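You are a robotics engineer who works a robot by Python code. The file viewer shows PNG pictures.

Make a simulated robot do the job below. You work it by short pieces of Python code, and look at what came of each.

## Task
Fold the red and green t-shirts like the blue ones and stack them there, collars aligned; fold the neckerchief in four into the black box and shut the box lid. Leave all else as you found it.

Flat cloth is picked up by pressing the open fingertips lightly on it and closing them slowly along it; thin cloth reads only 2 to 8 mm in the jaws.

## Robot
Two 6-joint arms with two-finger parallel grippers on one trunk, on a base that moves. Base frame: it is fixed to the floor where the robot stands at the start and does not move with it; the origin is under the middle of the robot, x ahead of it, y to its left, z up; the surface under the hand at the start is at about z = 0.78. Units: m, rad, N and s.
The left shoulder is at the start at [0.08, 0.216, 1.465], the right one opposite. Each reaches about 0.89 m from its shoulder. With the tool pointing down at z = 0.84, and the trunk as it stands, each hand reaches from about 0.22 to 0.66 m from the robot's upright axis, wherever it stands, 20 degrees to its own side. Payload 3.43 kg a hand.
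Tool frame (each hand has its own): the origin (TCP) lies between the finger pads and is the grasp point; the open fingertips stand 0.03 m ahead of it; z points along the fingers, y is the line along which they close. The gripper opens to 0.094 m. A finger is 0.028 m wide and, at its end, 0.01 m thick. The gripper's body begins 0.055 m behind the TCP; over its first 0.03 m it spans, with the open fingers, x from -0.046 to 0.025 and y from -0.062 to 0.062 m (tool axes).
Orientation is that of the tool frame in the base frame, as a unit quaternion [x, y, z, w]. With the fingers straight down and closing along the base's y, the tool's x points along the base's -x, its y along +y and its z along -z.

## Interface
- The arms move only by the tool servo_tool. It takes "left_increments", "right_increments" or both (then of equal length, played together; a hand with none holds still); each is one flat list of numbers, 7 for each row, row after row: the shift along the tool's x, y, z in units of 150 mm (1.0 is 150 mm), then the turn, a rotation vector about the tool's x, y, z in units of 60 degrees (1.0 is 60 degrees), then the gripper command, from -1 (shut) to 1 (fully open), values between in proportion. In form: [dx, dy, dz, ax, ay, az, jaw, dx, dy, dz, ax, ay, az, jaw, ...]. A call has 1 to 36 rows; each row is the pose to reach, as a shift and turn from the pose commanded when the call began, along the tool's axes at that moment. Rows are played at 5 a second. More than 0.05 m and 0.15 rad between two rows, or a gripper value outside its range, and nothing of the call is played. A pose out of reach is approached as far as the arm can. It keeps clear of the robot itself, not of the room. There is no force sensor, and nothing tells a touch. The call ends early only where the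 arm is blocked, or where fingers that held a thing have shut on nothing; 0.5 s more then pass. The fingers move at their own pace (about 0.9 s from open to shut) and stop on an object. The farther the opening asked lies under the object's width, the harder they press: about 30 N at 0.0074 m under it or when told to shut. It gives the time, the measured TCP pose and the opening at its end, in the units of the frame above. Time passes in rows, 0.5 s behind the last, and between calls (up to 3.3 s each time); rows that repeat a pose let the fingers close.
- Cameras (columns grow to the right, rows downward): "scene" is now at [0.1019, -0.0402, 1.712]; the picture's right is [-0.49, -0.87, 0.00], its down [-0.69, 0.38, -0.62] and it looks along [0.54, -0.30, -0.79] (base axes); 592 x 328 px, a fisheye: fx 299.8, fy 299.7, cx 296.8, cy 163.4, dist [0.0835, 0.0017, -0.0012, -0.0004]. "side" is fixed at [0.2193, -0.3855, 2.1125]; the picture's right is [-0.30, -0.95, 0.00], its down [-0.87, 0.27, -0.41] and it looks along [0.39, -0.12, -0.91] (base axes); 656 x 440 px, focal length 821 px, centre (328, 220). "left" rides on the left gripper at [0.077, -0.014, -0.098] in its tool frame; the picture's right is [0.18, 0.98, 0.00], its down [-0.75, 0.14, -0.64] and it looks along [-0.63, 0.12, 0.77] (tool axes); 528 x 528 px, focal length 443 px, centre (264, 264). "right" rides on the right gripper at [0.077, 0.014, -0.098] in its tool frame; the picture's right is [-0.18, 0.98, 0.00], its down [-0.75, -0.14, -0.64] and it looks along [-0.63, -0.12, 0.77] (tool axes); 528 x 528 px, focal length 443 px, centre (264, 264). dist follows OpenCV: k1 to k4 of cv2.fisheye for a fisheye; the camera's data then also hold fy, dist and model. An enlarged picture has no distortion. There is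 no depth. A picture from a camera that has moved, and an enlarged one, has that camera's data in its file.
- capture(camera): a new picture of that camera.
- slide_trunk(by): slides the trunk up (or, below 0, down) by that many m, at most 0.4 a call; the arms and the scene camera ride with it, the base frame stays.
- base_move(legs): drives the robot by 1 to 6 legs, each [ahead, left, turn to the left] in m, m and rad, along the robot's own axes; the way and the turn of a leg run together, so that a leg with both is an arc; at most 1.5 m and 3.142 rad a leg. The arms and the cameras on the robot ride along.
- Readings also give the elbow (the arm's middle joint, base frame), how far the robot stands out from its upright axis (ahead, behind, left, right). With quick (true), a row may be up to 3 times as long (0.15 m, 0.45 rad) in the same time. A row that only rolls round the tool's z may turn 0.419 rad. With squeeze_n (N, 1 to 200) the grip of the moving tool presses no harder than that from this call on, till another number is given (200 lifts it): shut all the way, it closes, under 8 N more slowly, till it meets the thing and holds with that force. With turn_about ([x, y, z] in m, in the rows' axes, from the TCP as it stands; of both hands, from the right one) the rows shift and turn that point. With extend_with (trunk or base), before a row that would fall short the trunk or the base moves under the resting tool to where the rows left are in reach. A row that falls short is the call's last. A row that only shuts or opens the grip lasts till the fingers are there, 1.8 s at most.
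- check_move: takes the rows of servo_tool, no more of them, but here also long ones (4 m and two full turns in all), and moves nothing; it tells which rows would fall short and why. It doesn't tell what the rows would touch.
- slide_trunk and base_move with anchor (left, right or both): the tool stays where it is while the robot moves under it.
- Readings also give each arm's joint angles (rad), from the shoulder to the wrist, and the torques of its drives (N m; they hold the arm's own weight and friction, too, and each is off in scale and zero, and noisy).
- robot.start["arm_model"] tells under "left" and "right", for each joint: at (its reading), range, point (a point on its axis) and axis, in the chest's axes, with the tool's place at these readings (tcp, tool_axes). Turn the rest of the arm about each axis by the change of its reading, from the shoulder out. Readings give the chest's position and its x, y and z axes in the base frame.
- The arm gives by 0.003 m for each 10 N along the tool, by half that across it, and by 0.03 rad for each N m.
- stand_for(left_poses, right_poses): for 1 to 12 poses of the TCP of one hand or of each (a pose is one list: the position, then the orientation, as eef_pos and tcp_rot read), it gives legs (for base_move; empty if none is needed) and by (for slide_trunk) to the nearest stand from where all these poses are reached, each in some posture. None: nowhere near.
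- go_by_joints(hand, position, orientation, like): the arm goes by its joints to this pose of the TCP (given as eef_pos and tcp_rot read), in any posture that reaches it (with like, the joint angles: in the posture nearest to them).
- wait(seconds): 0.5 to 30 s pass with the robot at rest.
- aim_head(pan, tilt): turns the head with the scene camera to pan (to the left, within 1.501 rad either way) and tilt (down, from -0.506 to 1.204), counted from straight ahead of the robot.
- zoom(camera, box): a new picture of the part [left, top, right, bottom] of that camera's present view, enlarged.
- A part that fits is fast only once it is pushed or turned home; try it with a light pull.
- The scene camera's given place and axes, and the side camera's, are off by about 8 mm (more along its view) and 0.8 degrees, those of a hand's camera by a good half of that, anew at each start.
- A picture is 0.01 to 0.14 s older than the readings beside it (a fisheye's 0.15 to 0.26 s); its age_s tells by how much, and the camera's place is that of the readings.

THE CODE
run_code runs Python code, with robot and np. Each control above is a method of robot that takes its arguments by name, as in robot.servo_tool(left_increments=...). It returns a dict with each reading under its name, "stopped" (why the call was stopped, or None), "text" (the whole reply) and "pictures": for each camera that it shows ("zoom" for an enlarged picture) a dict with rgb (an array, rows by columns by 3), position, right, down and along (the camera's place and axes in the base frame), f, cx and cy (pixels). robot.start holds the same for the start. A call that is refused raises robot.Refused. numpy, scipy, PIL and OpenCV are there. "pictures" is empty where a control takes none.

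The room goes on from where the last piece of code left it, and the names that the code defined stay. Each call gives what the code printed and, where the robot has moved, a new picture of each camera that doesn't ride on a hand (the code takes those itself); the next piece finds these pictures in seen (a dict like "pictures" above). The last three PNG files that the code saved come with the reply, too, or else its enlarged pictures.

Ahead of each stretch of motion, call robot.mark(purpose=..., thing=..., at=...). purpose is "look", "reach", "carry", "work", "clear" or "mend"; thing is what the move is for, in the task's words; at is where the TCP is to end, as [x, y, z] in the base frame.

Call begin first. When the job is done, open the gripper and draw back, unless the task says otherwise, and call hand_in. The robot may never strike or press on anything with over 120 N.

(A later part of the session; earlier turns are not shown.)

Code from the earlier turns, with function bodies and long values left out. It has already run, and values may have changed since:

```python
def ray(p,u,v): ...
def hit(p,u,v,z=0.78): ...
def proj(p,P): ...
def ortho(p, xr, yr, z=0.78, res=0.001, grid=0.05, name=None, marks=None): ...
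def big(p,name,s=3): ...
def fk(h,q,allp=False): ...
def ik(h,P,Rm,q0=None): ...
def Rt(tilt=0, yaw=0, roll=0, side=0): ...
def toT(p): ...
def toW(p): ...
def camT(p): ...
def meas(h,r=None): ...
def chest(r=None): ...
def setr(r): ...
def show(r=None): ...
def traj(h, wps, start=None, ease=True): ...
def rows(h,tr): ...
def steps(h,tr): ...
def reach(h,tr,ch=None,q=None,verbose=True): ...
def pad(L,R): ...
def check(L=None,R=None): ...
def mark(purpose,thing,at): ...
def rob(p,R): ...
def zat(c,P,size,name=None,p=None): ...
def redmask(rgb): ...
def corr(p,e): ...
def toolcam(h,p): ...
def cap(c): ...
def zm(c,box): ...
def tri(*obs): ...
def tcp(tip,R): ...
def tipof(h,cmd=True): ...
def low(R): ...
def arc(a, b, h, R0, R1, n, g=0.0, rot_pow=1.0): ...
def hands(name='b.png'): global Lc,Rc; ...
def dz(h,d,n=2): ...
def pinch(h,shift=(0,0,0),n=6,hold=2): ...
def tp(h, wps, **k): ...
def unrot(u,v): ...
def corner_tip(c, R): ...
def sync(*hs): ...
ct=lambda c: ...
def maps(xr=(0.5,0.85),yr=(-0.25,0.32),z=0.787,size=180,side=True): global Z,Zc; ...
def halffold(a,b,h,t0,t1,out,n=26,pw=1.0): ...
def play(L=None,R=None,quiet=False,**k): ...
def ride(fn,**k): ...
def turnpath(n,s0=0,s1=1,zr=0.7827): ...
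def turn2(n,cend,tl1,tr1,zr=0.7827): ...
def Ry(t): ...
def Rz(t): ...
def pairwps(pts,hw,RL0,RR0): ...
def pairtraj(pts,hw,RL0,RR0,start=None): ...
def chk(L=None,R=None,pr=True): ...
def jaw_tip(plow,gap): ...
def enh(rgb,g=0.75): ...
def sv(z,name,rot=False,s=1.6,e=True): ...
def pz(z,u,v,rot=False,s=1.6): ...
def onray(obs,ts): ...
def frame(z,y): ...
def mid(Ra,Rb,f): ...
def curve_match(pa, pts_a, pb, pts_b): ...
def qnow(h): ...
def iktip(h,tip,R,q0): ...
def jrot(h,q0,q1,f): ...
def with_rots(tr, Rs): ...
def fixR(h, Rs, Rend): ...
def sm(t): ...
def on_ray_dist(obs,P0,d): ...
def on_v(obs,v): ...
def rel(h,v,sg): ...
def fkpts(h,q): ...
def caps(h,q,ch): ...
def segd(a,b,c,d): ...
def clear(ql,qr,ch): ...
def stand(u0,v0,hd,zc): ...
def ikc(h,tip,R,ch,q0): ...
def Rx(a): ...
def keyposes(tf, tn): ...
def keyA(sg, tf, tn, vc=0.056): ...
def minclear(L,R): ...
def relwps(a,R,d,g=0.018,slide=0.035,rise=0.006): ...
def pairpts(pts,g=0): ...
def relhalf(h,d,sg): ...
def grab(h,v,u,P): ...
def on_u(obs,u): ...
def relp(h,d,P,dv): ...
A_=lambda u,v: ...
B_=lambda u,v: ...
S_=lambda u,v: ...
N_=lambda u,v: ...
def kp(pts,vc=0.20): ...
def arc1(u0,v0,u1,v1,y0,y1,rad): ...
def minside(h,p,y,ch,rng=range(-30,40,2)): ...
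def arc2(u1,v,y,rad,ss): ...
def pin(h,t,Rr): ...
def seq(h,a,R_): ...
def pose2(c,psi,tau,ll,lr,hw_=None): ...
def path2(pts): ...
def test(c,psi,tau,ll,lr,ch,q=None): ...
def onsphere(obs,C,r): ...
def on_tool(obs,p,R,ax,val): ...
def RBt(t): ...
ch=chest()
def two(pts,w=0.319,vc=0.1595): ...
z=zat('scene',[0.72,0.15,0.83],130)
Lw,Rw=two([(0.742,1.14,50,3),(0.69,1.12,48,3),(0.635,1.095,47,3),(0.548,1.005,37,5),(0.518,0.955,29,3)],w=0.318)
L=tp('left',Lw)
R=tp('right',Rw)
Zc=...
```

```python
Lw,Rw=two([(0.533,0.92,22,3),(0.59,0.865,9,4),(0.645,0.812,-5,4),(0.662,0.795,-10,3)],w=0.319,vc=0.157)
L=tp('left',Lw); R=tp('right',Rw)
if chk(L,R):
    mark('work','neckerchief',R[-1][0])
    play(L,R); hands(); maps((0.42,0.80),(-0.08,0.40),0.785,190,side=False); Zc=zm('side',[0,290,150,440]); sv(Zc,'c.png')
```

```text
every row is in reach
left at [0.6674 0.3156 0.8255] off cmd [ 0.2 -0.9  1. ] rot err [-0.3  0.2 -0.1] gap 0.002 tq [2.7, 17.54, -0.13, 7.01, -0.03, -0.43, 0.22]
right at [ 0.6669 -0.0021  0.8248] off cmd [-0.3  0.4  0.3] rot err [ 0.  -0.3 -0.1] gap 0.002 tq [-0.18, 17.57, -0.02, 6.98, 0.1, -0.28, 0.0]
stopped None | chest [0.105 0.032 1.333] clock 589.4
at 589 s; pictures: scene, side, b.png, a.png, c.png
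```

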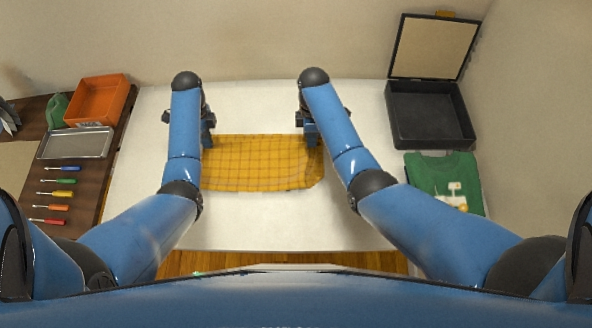

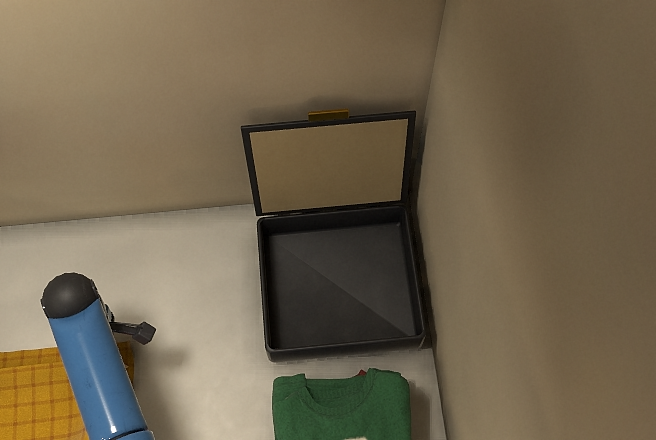

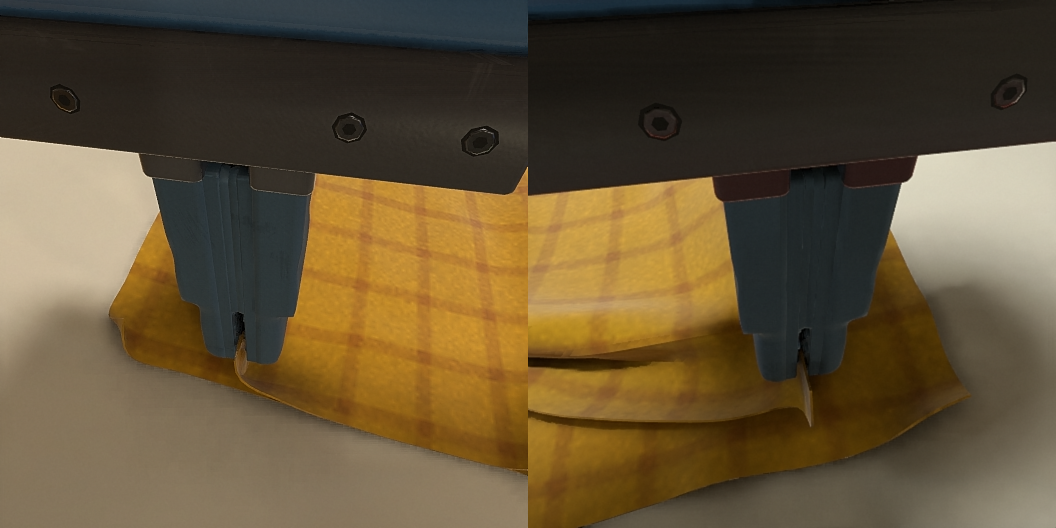

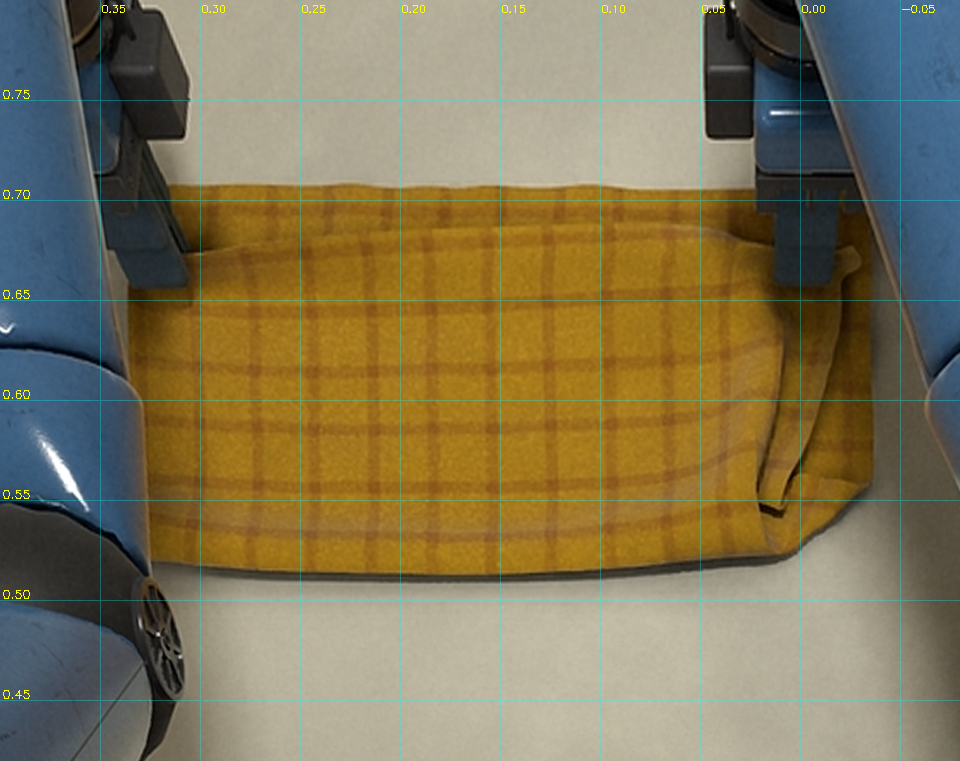

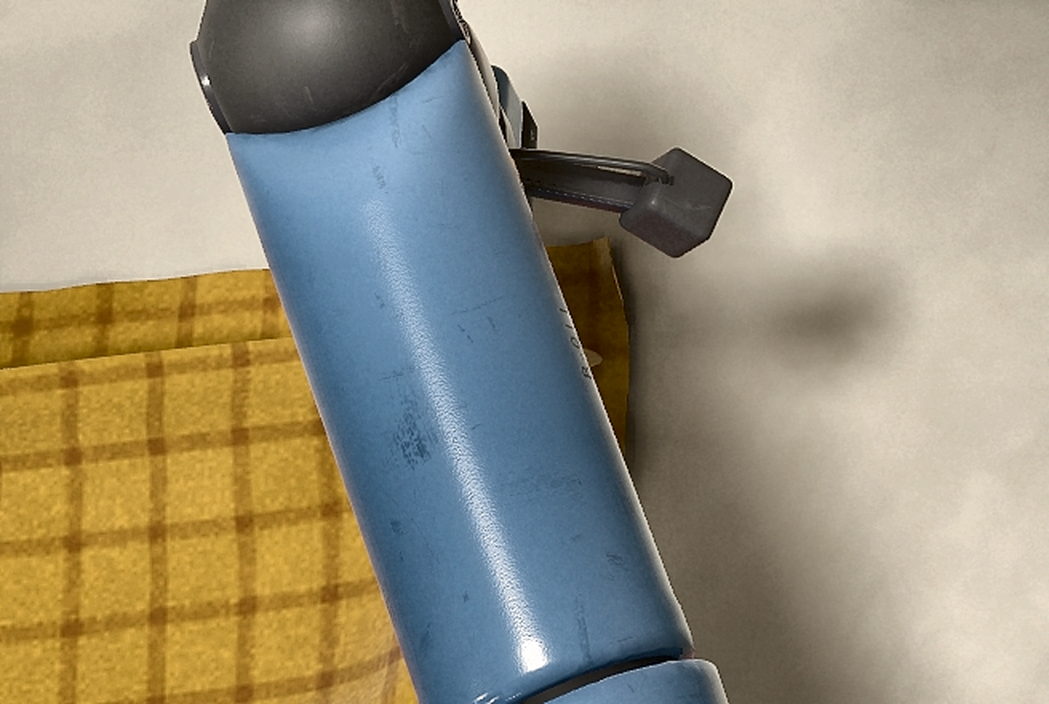

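```python
ch=chest()
qLs=np.array([-0.25,-0.2,0,2.0,-0.06,-1.5,0.25]); qRs=np.array([-0.69,0.65,0,0.86,-0.11,-1.38,-2.44])
for tl,tr in [(15,10),(20,12),(20,15),(23,15),(25,18)]:
    a_=corner_tip([0.527,0.149,0.779],Rt(tl,0)); b_=corner_tip([0.694,0.149,0.779],Rt(-tr,180))
    ql,e1=ikc('left',a_,Rt(tl,0),ch,qLs); qr,e2=ikc('right',b_,Rt(-tr,180),ch,qRs)
    print(tl,tr,np.round(ql,2),round(e1,4),np.round(qr,2),round(e2,4),'clear',round(clear(ql,qr,ch),3))
zs=zat('scene',[0.58,0.0,0.785],50); sv(zs,'a.png')
```

```text
15 10 [-0.32 -0.12  0.    1.93 -0.08 -1.56  0.31] 0.0 [-0.61  0.76  0.    0.66 -0.1  -1.28 -2.51] 0.0 clear 0.013
20 12 [-0.34 -0.18  0.    1.97 -0.12 -1.46  0.34] 0.0 [-0.61  0.73  0.    0.72 -0.13 -1.28 -2.5 ] 0.0 clear 0.022
20 15 [-0.34 -0.18  0.    1.97 -0.12 -1.46  0.34] 0.0 [-0.63  0.68  0.    0.81 -0.16 -1.27 -2.49] 0.0 clear 0.013
23 15 [-0.36 -0.21  0.    1.98 -0.14 -1.4   0.36] 0.0 [-0.63  0.68  0.    0.81 -0.16 -1.27 -2.49] 0.0 clear 0.022
25 18 [-0.37 -0.23  0.    1.99 -0.16 -1.36  0.37] 0.0 [-0.64  0.63  0.    0.87 -0.19 -1.26 -2.47] 0.0 clear 0.02
at 589 s; pictures: a.png
```

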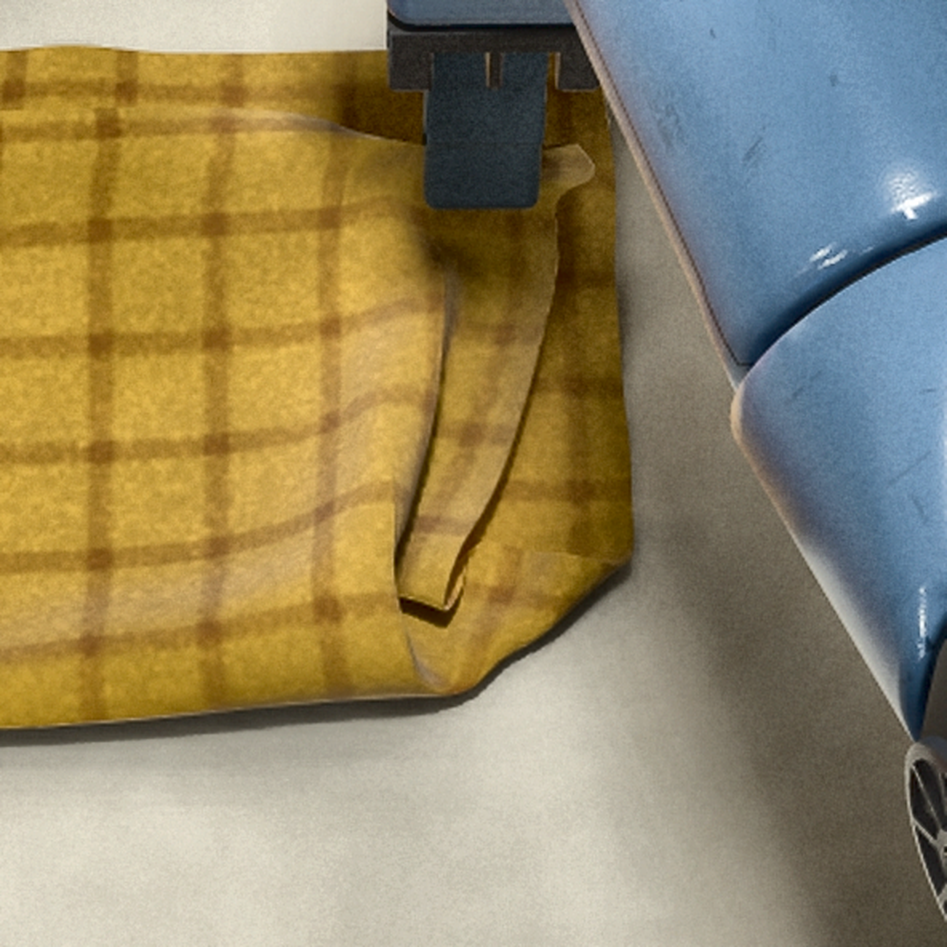

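```python
R10L=Ry(-10)@Rt(0,-90); R10R=Ry(-10)@Rt(0,90)
aL=np.array([0.665,0.3125,0.793]); aR=np.array([0.664,-0.0075,0.793])
RLm=Rt(21,0); RRm=Rt(-13,180)
def rel(a,R_): return [(a,R_,0,2),(a+[0.011,0,-0.001],R_,0.022,3),(a+[0.022,0,0.002],R_,0.024,2),(a+[0.028,0,0.035],R_,0.028,3)]
L=tp('left',rel(aL,R10L)+[(np.array([0.60,0.25,0.86]),Ry(12)@Rt(0,-45),0.04,5),(np.array([0.538,0.149,0.835]),RLm,0.05,6)])
R=tp('right',rel(aR,R10R)+[(np.array([0.705,0.06,0.85]),Ry(5)@Rt(0,130),0.04,5),(np.array([0.706,0.149,0.83]),RRm,0.05,6)])
minclear(L,R)
if chk(L,R):
    mark('reach','neckerchief',R[-1][0])
    play(L,R); hands(); maps((0.42,0.80),(-0.08,0.40),0.785,190,side=False); sv(Rc,'c.png',True,2.0)
```

```text
clear [0.22 0.22 0.22 0.22 0.22 0.22 0.22 0.22 0.22 0.22 0.21 0.19 0.16 0.14
 0.12 0.1  0.08 0.05 0.03 0.02 0.01] ik 0.0
every row is in reach
left at [0.526  0.1499 0.8658] off cmd [-1.3  0.9  2.8] rot err [-0.4 -0.1 -0.5] gap 0.0498 tq [3.11, 6.7, 0.09, 7.46, 0.01, 0.16, 0.17]
right at [0.6985 0.1494 0.8594] off cmd [-0.7  0.4  0.2] rot err [ 0.1 -0.4  0.1] gap 0.051 tq [-0.48, 18.65, -0.04, 8.14, -0.08, 0.23, 0.05]
stopped None | chest [0.105 0.032 1.333] clock 595.9
at 596 s; pictures: scene, side, b.png, a.png, c.png
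```

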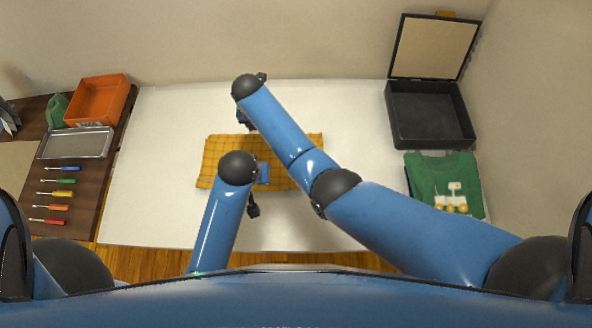

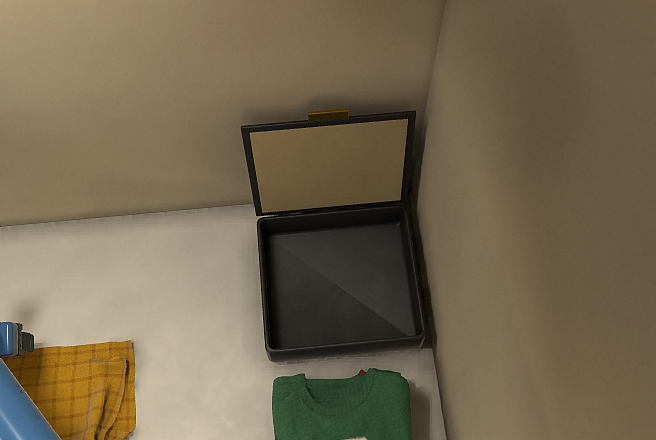

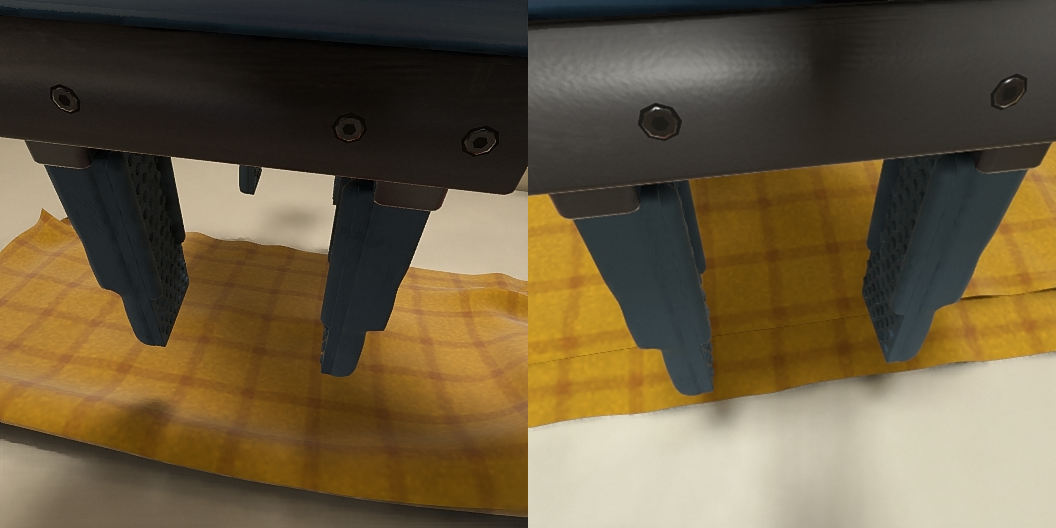

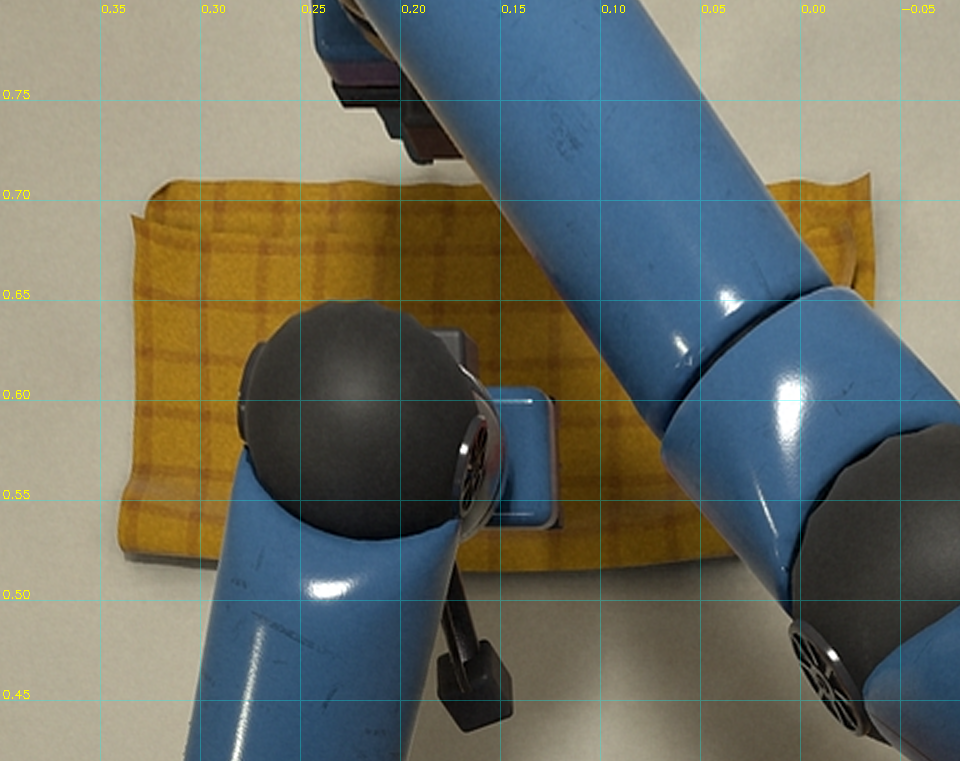

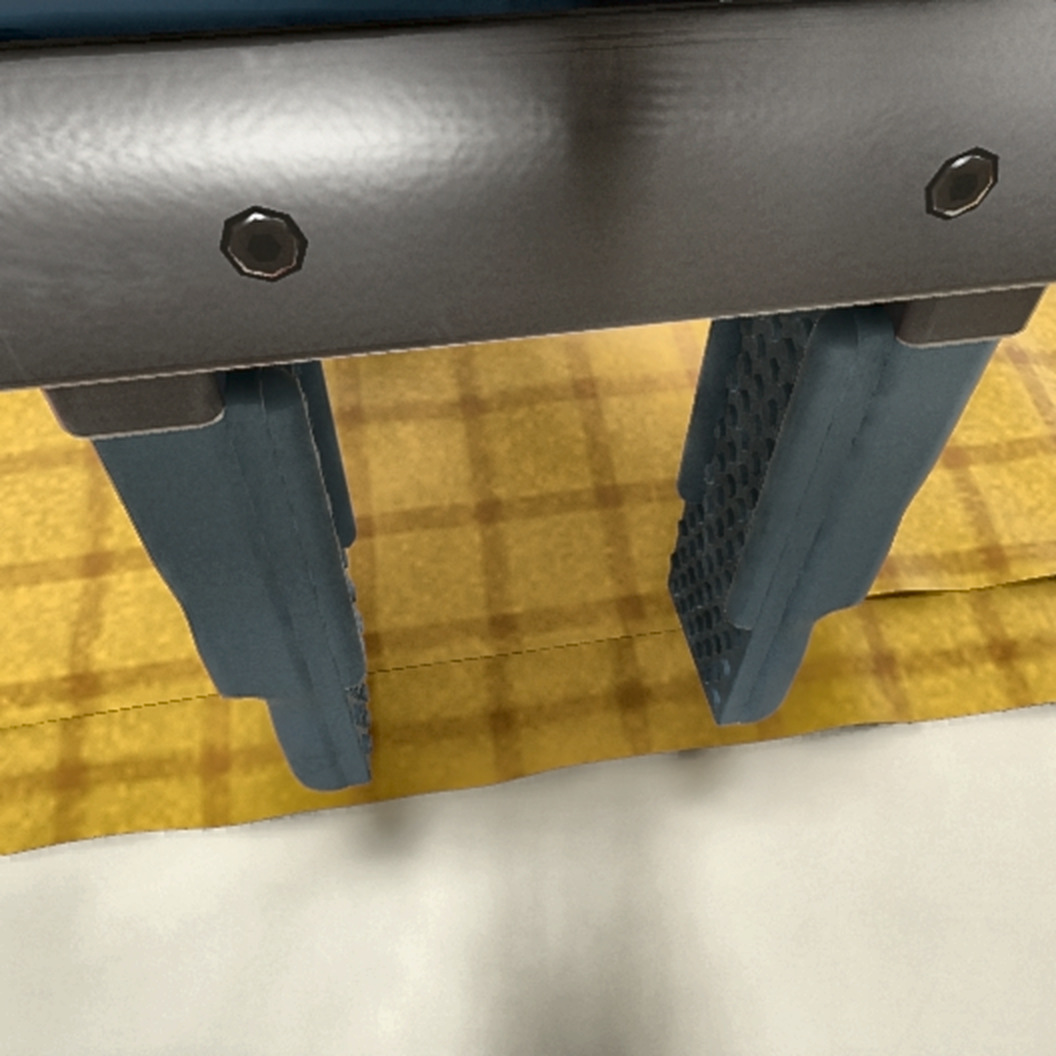

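```python
for a_,b_ in [(380,671),(520,653),(660,633),(100,711),(900,593)]: print('top',hit(*pz(Rc,a_,b_,True,2),0.7845).round(4))
for a_,b_ in [(380,802),(520,777),(660,754),(100,837),(900,722)]: print('bottom',hit(*pz(Rc,a_,b_,True,2),0.7825).round(4))
for a_,b_ in [(75,775),(215,755),(510,712),(635,695),(885,662)]: print('stripe b',hit(*pz(Rc,a_,b_,True,2),0.7825).round(4))
for a_,b_ in [(5,423),(130,453),(250,480),(400,503),(520,516)]: print('crease',hit(*pz(Lc,a_,b_,True,1),0.786).round(4))
Zc=zm('side',[0,290,150,440])
for a_,b_ in [(612,240),(627,400),(628,600)]: print('side right edge',hit(*pz(Zc,a_,b_),0.783).round(4))
sv(Zc,'c.png')
```

```text
top [0.6851 0.1213 0.7845]
top [0.6859 0.1514 0.7845]
top [0.6862 0.1827 0.7845]
top [0.6845 0.0641 0.7845]
top [0.6854 0.2399 0.7845]
bottom [0.7117 0.1184 0.7825]
bottom [0.7115 0.1471 0.7825]
bottom [0.7116 0.1768 0.7825]
bottom [0.7093 0.0643 0.7825]
bottom [0.7135 0.23   0.7825]
stripe b [0.6964 0.059  0.7825]
stripe b [0.6969 0.0864 0.7825]
stripe b [0.6978 0.1473 0.7825]
stripe b [0.6984 0.1745 0.7825]
stripe b [0.7001 0.2315 0.7825]
crease [0.5195 0.2407 0.786 ]
crease [0.5171 0.1884 0.786 ]
crease [0.5157 0.1425 0.786 ]
crease [0.5181 0.0892 0.786 ]
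crease [0.5221 0.0475 0.786 ]
side right edge [ 0.7071 -0.0311  0.783 ]
side right edge [ 0.6486 -0.0367  0.783 ]
side right edge [ 0.579  -0.0374  0.783 ]
at 596 s; pictures: c.png
```

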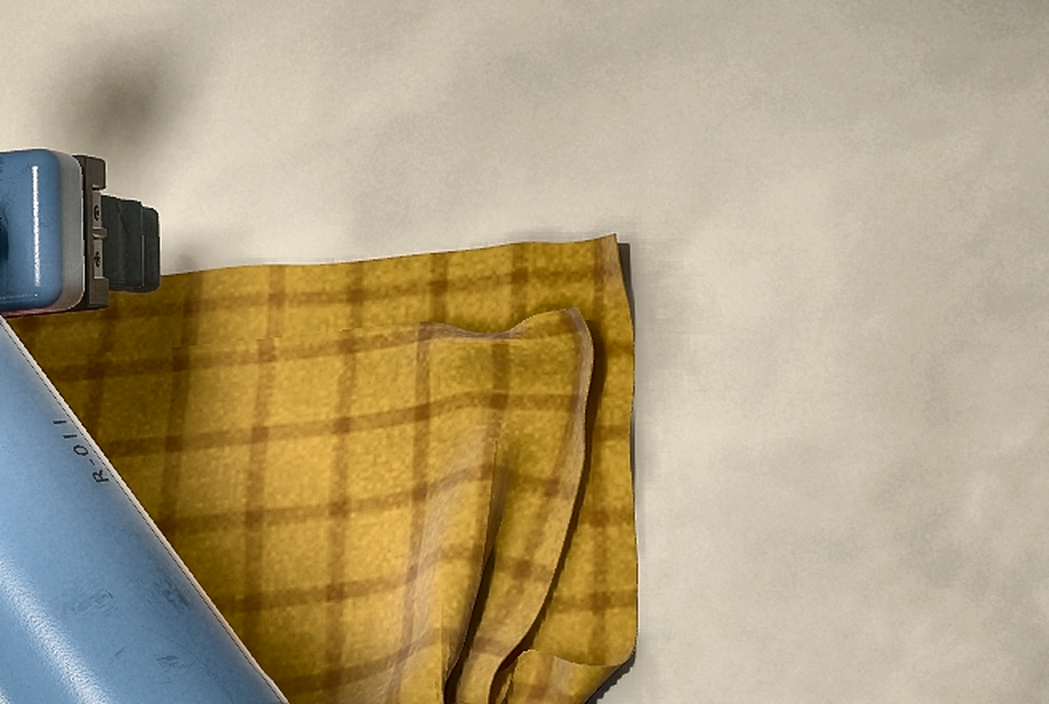

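```python
sync()
aL=corner_tip([0.529,0.1485,0.779],RLm); aR=corner_tip([0.6945,0.1475,0.7775],RRm); print(aL,aR)
mark('work','neckerchief',tcp(aR+[0,0,0.07],RRm))
def seq(h,a,R_,dz): return tp(h,[(a+[0,0,0.014],R_,0.05,4),(a,R_,0.05,3),(a,R_,0.05,1),(a,R_,0.0,9),(a,R_,0,2),(a+[0,0,dz],R_,0,6)])
L=seq('left',aL,RLm,0.067); R=seq('right',aR,RRm,0.07)
minclear(L,R)
if chk(L,R):
    play(L,R); hands(); sv(Rc,'c.png',True,2.0); sv(Lc,'a.png',True,2.0)
```

```text
[0.54113655 0.1485     0.78365878] [0.70716681 0.1475     0.78042436]
clear [0.01 0.02 0.02 0.02 0.02 0.02 0.02 0.02 0.02 0.02 0.02 0.02 0.02 0.02
 0.02 0.02 0.02 0.02 0.02 0.02 0.02 0.02 0.01 0.01 0.01] ik 0.0
every row is in reach
left at [0.5309 0.1481 0.8785] off cmd [ 0.5 -0.4 -0.2] rot err [-0.8 -0.2 -0.3] gap 0.0025 tq [2.98, 6.23, 0.08, 6.74, 0.07, 0.0, 0.24]
right at [0.7004 0.147  0.88  ] off cmd [ 0.  -0.5  0.3] rot err [ 0.2 -0.3  0.2] gap 0.0022 tq [-0.55, 19.43, -0.16, 8.41, -0.28, 0.32, 0.01]
stopped None | chest [0.105 0.032 1.333] clock 603.5
at 604 s; pictures: scene, side, b.png, c.png, a.png
```

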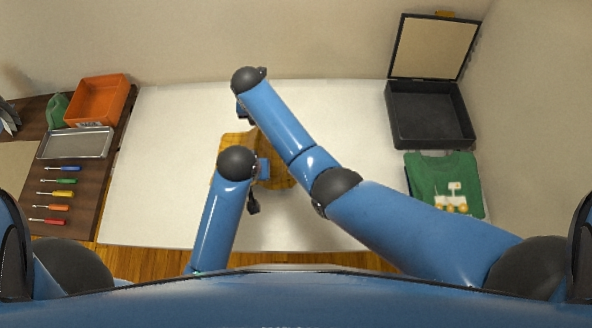

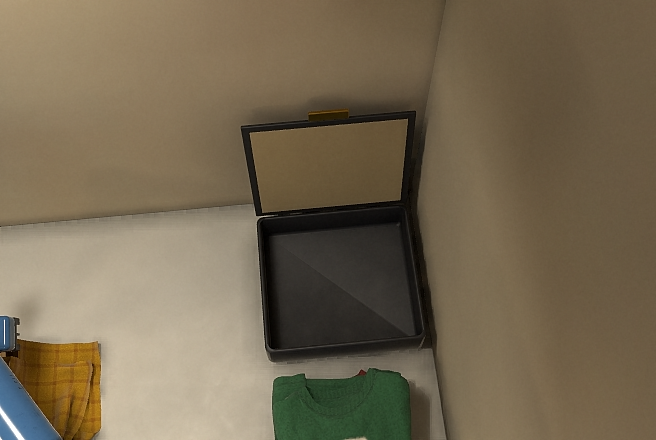

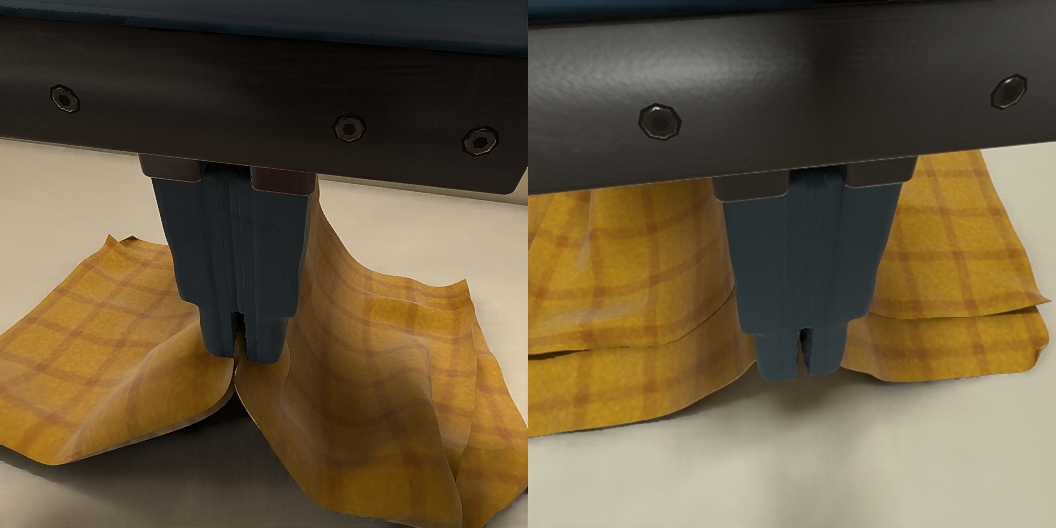

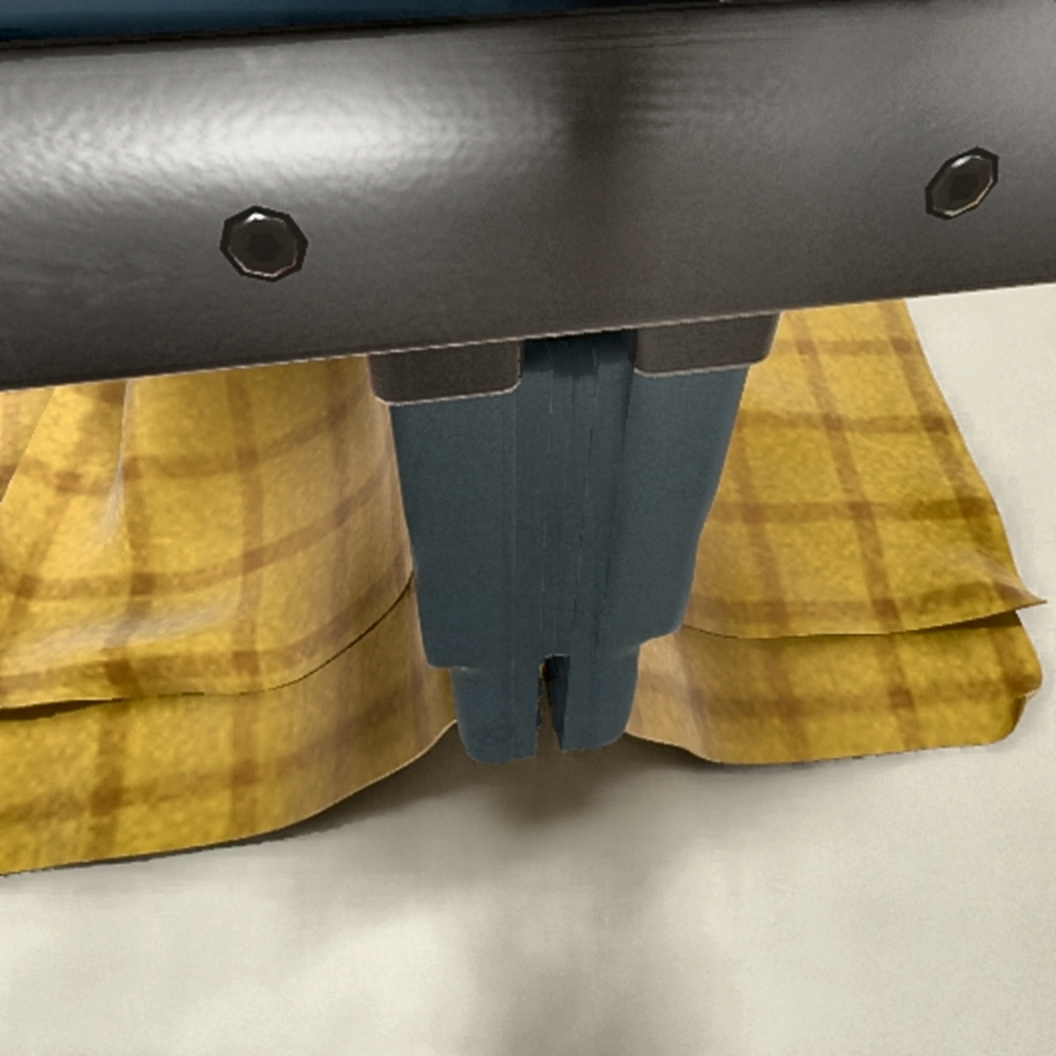

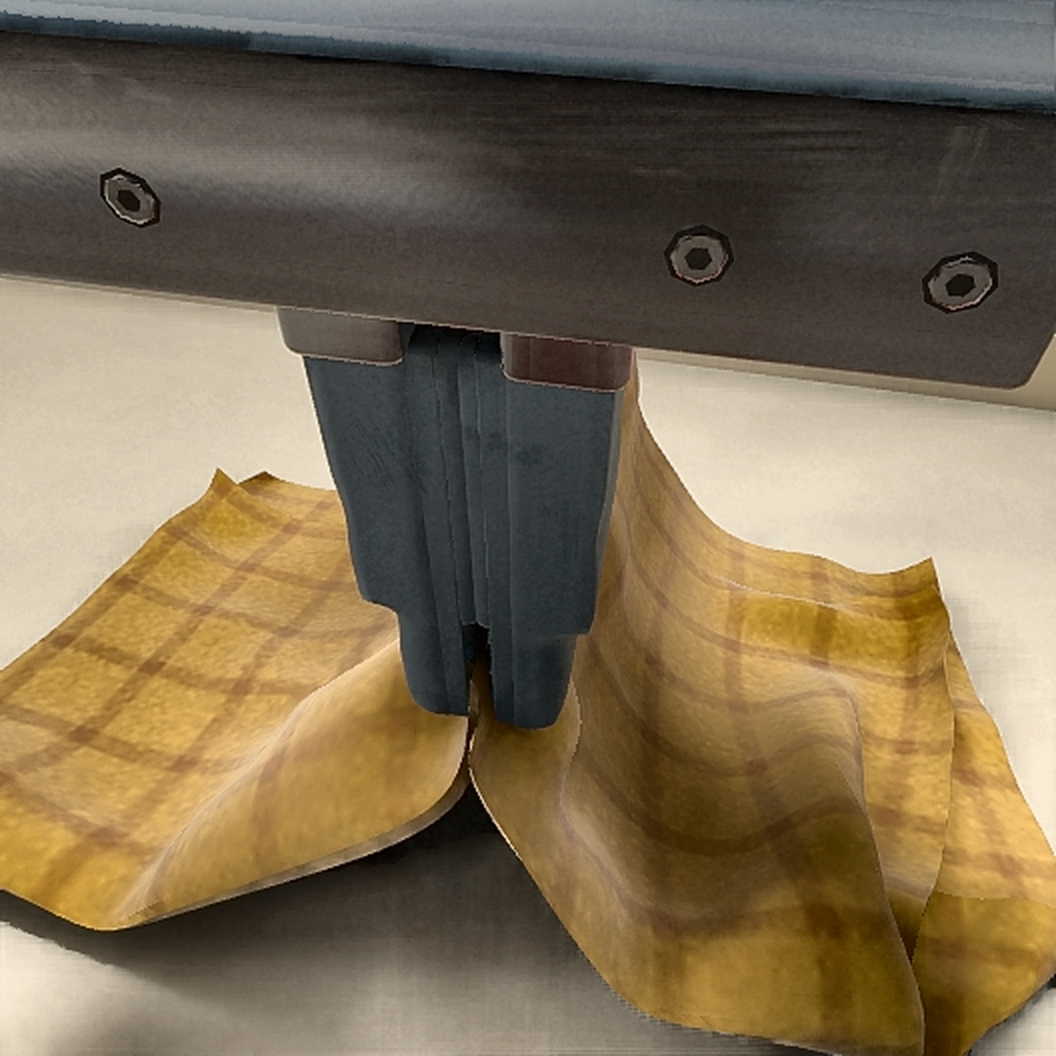

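```python
hw=np.linalg.norm((aR-aL)[:2])/2-0.001; c0=(aL+aR)/2; print(hw,c0)
pts=[([0.628,0.148,0.93],88,4,22,13,4),([0.635,0.135,0.98],74,11,21,13,4),([0.655,0.07,1.025],49,20,20,15,5),([0.685,-0.02,1.05],24,27,19,18,5),([0.71,-0.105,1.055],8,30,19,20,4),([0.72,-0.175,1.055],0,31,20,22,4)]
L,R=path2(pts); minclear(L,R)
if chk(L,R):
    mark('carry','neckerchief',R[-1][0])
    play(L,R); hands()
    z=zat('scene',[0.72,-0.17,0.96],120); sv(z,'a.png'); zd=zat('side',[0.72,-0.17,0.93],240); sv(zd,'c.png')
```

```text
0.08201663838478315 [0.62415168 0.148      0.78204157]
clear [0.01 0.01 0.01 0.01 0.01 0.01 0.02 0.02 0.02 0.03 0.03 0.03 0.04 0.04
 0.04 0.04 0.04 0.04 0.04 0.04 0.04 0.04 0.04 0.04 0.04 0.04] ik 0.0
every row is in reach
left at [ 0.705  -0.0823  1.0816] off cmd [-0.4  0.4  2.4] rot err [-0.8  0.1 -0.4] gap 0.0025 tq [3.19, 18.98, 0.0, 6.84, 0.03, 0.38, 0.14]
right at [ 0.7054 -0.2465  1.0782] off cmd [-0.2 -0.7 -0.6] rot err [-0.  -0.1  0. ] gap 0.0022 tq [-0.25, 14.39, -0.17, 6.71, -0.49, 0.81, 0.05]
stopped None | chest [0.105 0.032 1.333] clock 609.3
at 610 s; pictures: scene, side, b.png, a.png, c.png
```

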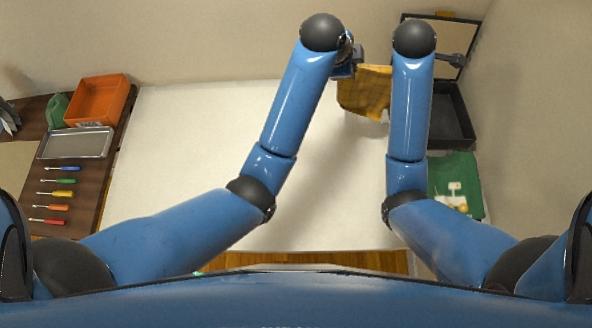

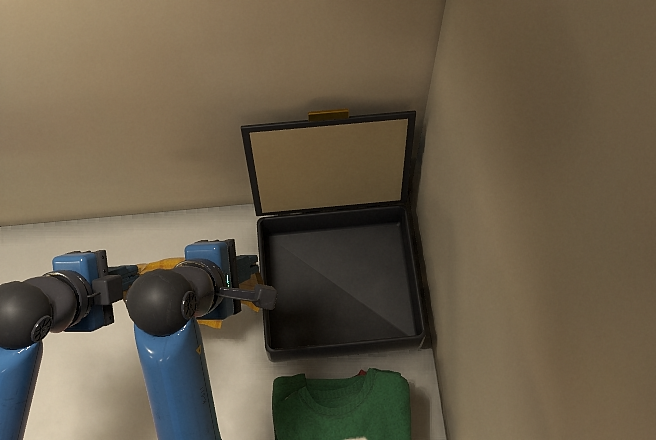

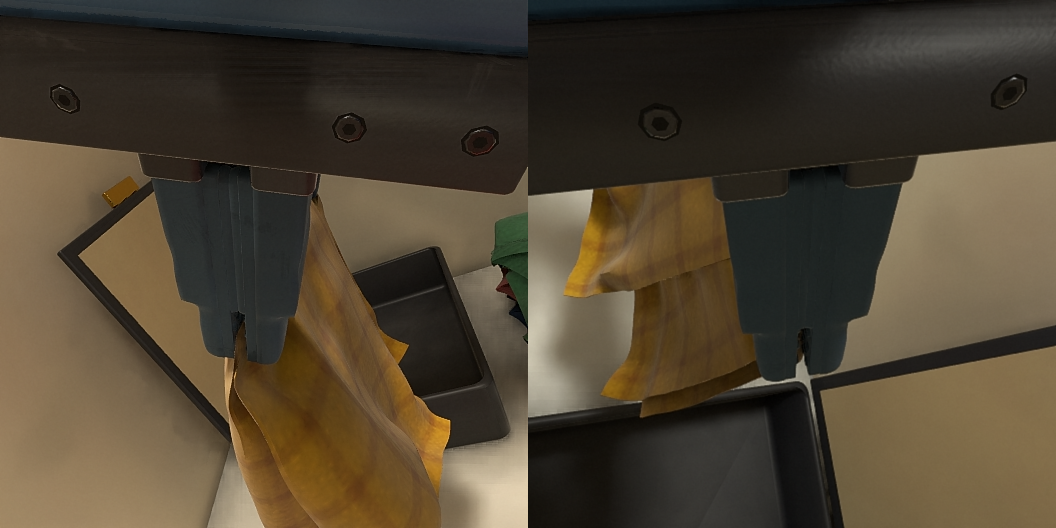

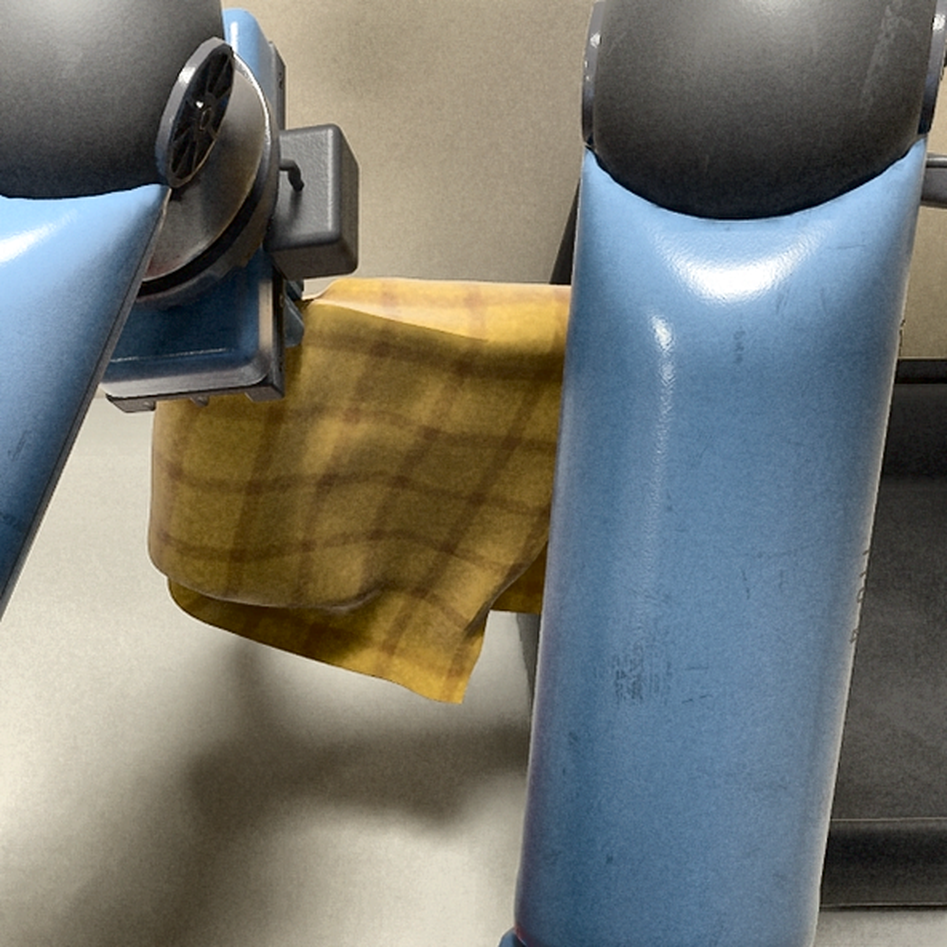

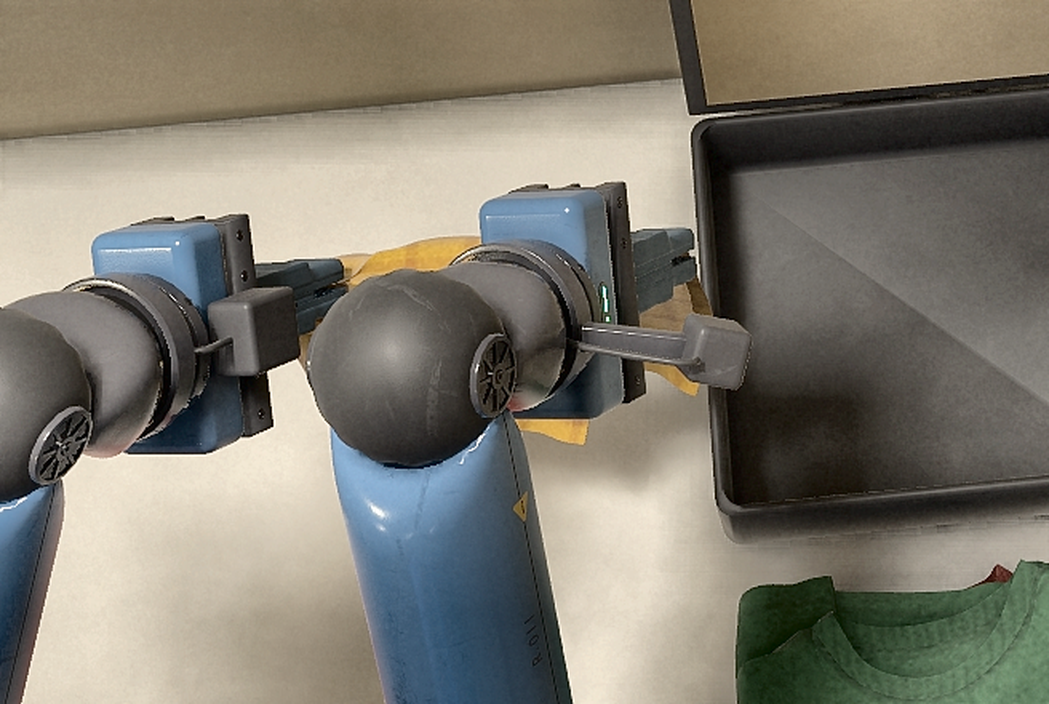

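```python
print(tipof('left'),tipof('right'))
print('outer near',tri(pz(Rc,565-528,294,True,1),pz(zd,584,444),pz(z,461,703),pz(Lc,449,421,True,1)))
print('inner near',tri(pz(Rc,601-528,397,True,1),pz(zd,697,395),pz(Lc,407,344,True,1)))
tr_=tipof('right'); print('inner far',onsphere(pz(Rc,641-528,417,True,1),tr_,0.165))
for a_,b_ in [(150,540),(170,585),(250,640),(350,672),(540,612)]: print((a_,b_),[ (ray(*pz(z,a_,b_))*((uu-z['position'][0])/ray(*pz(z,a_,b_))[0])+z['position']).round(3) for uu in (0.69,0.715)])
zs=zat('scene',[0.70,-0.14,0.93],70); sv(zs,'a.png')
zr=zm('right',[300,80,528,308]); sv(zr,'b.png',True,1.8)
zl=zm('left',[50,0,350,300]); sv(zl,'c.png',True,1.8)
```

```text
[ 0.72       -0.09298336  1.055     ] [ 0.72       -0.25701664  1.055     ]
outer near (array([ 0.6829, -0.1927,  0.8868]), [0.9, 0.8, 1.1, 0.6])
inner near (array([ 0.697 , -0.256 ,  0.9054]), [1.5, 0.7, 1.0])
inner far [array([ 0.627, -0.279,  1.189]), array([ 0.721, -0.27 ,  0.89 ])]
(150, 540) [array([ 0.69 , -0.06 ,  0.979]), array([ 0.715, -0.065,  0.949])]
(170, 585) [array([ 0.69 , -0.07 ,  0.954]), array([ 0.715, -0.075,  0.922])]
(250, 640) [array([ 0.69 , -0.104,  0.92 ]), array([ 0.715, -0.112,  0.887])]
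(350, 672) [array([ 0.69 , -0.147,  0.899]), array([ 0.715, -0.156,  0.865])]
(540, 612) [array([ 0.69 , -0.21 ,  0.937]), array([ 0.715, -0.223,  0.904])]
at 610 s; pictures: a.png, b.png, c.png
```

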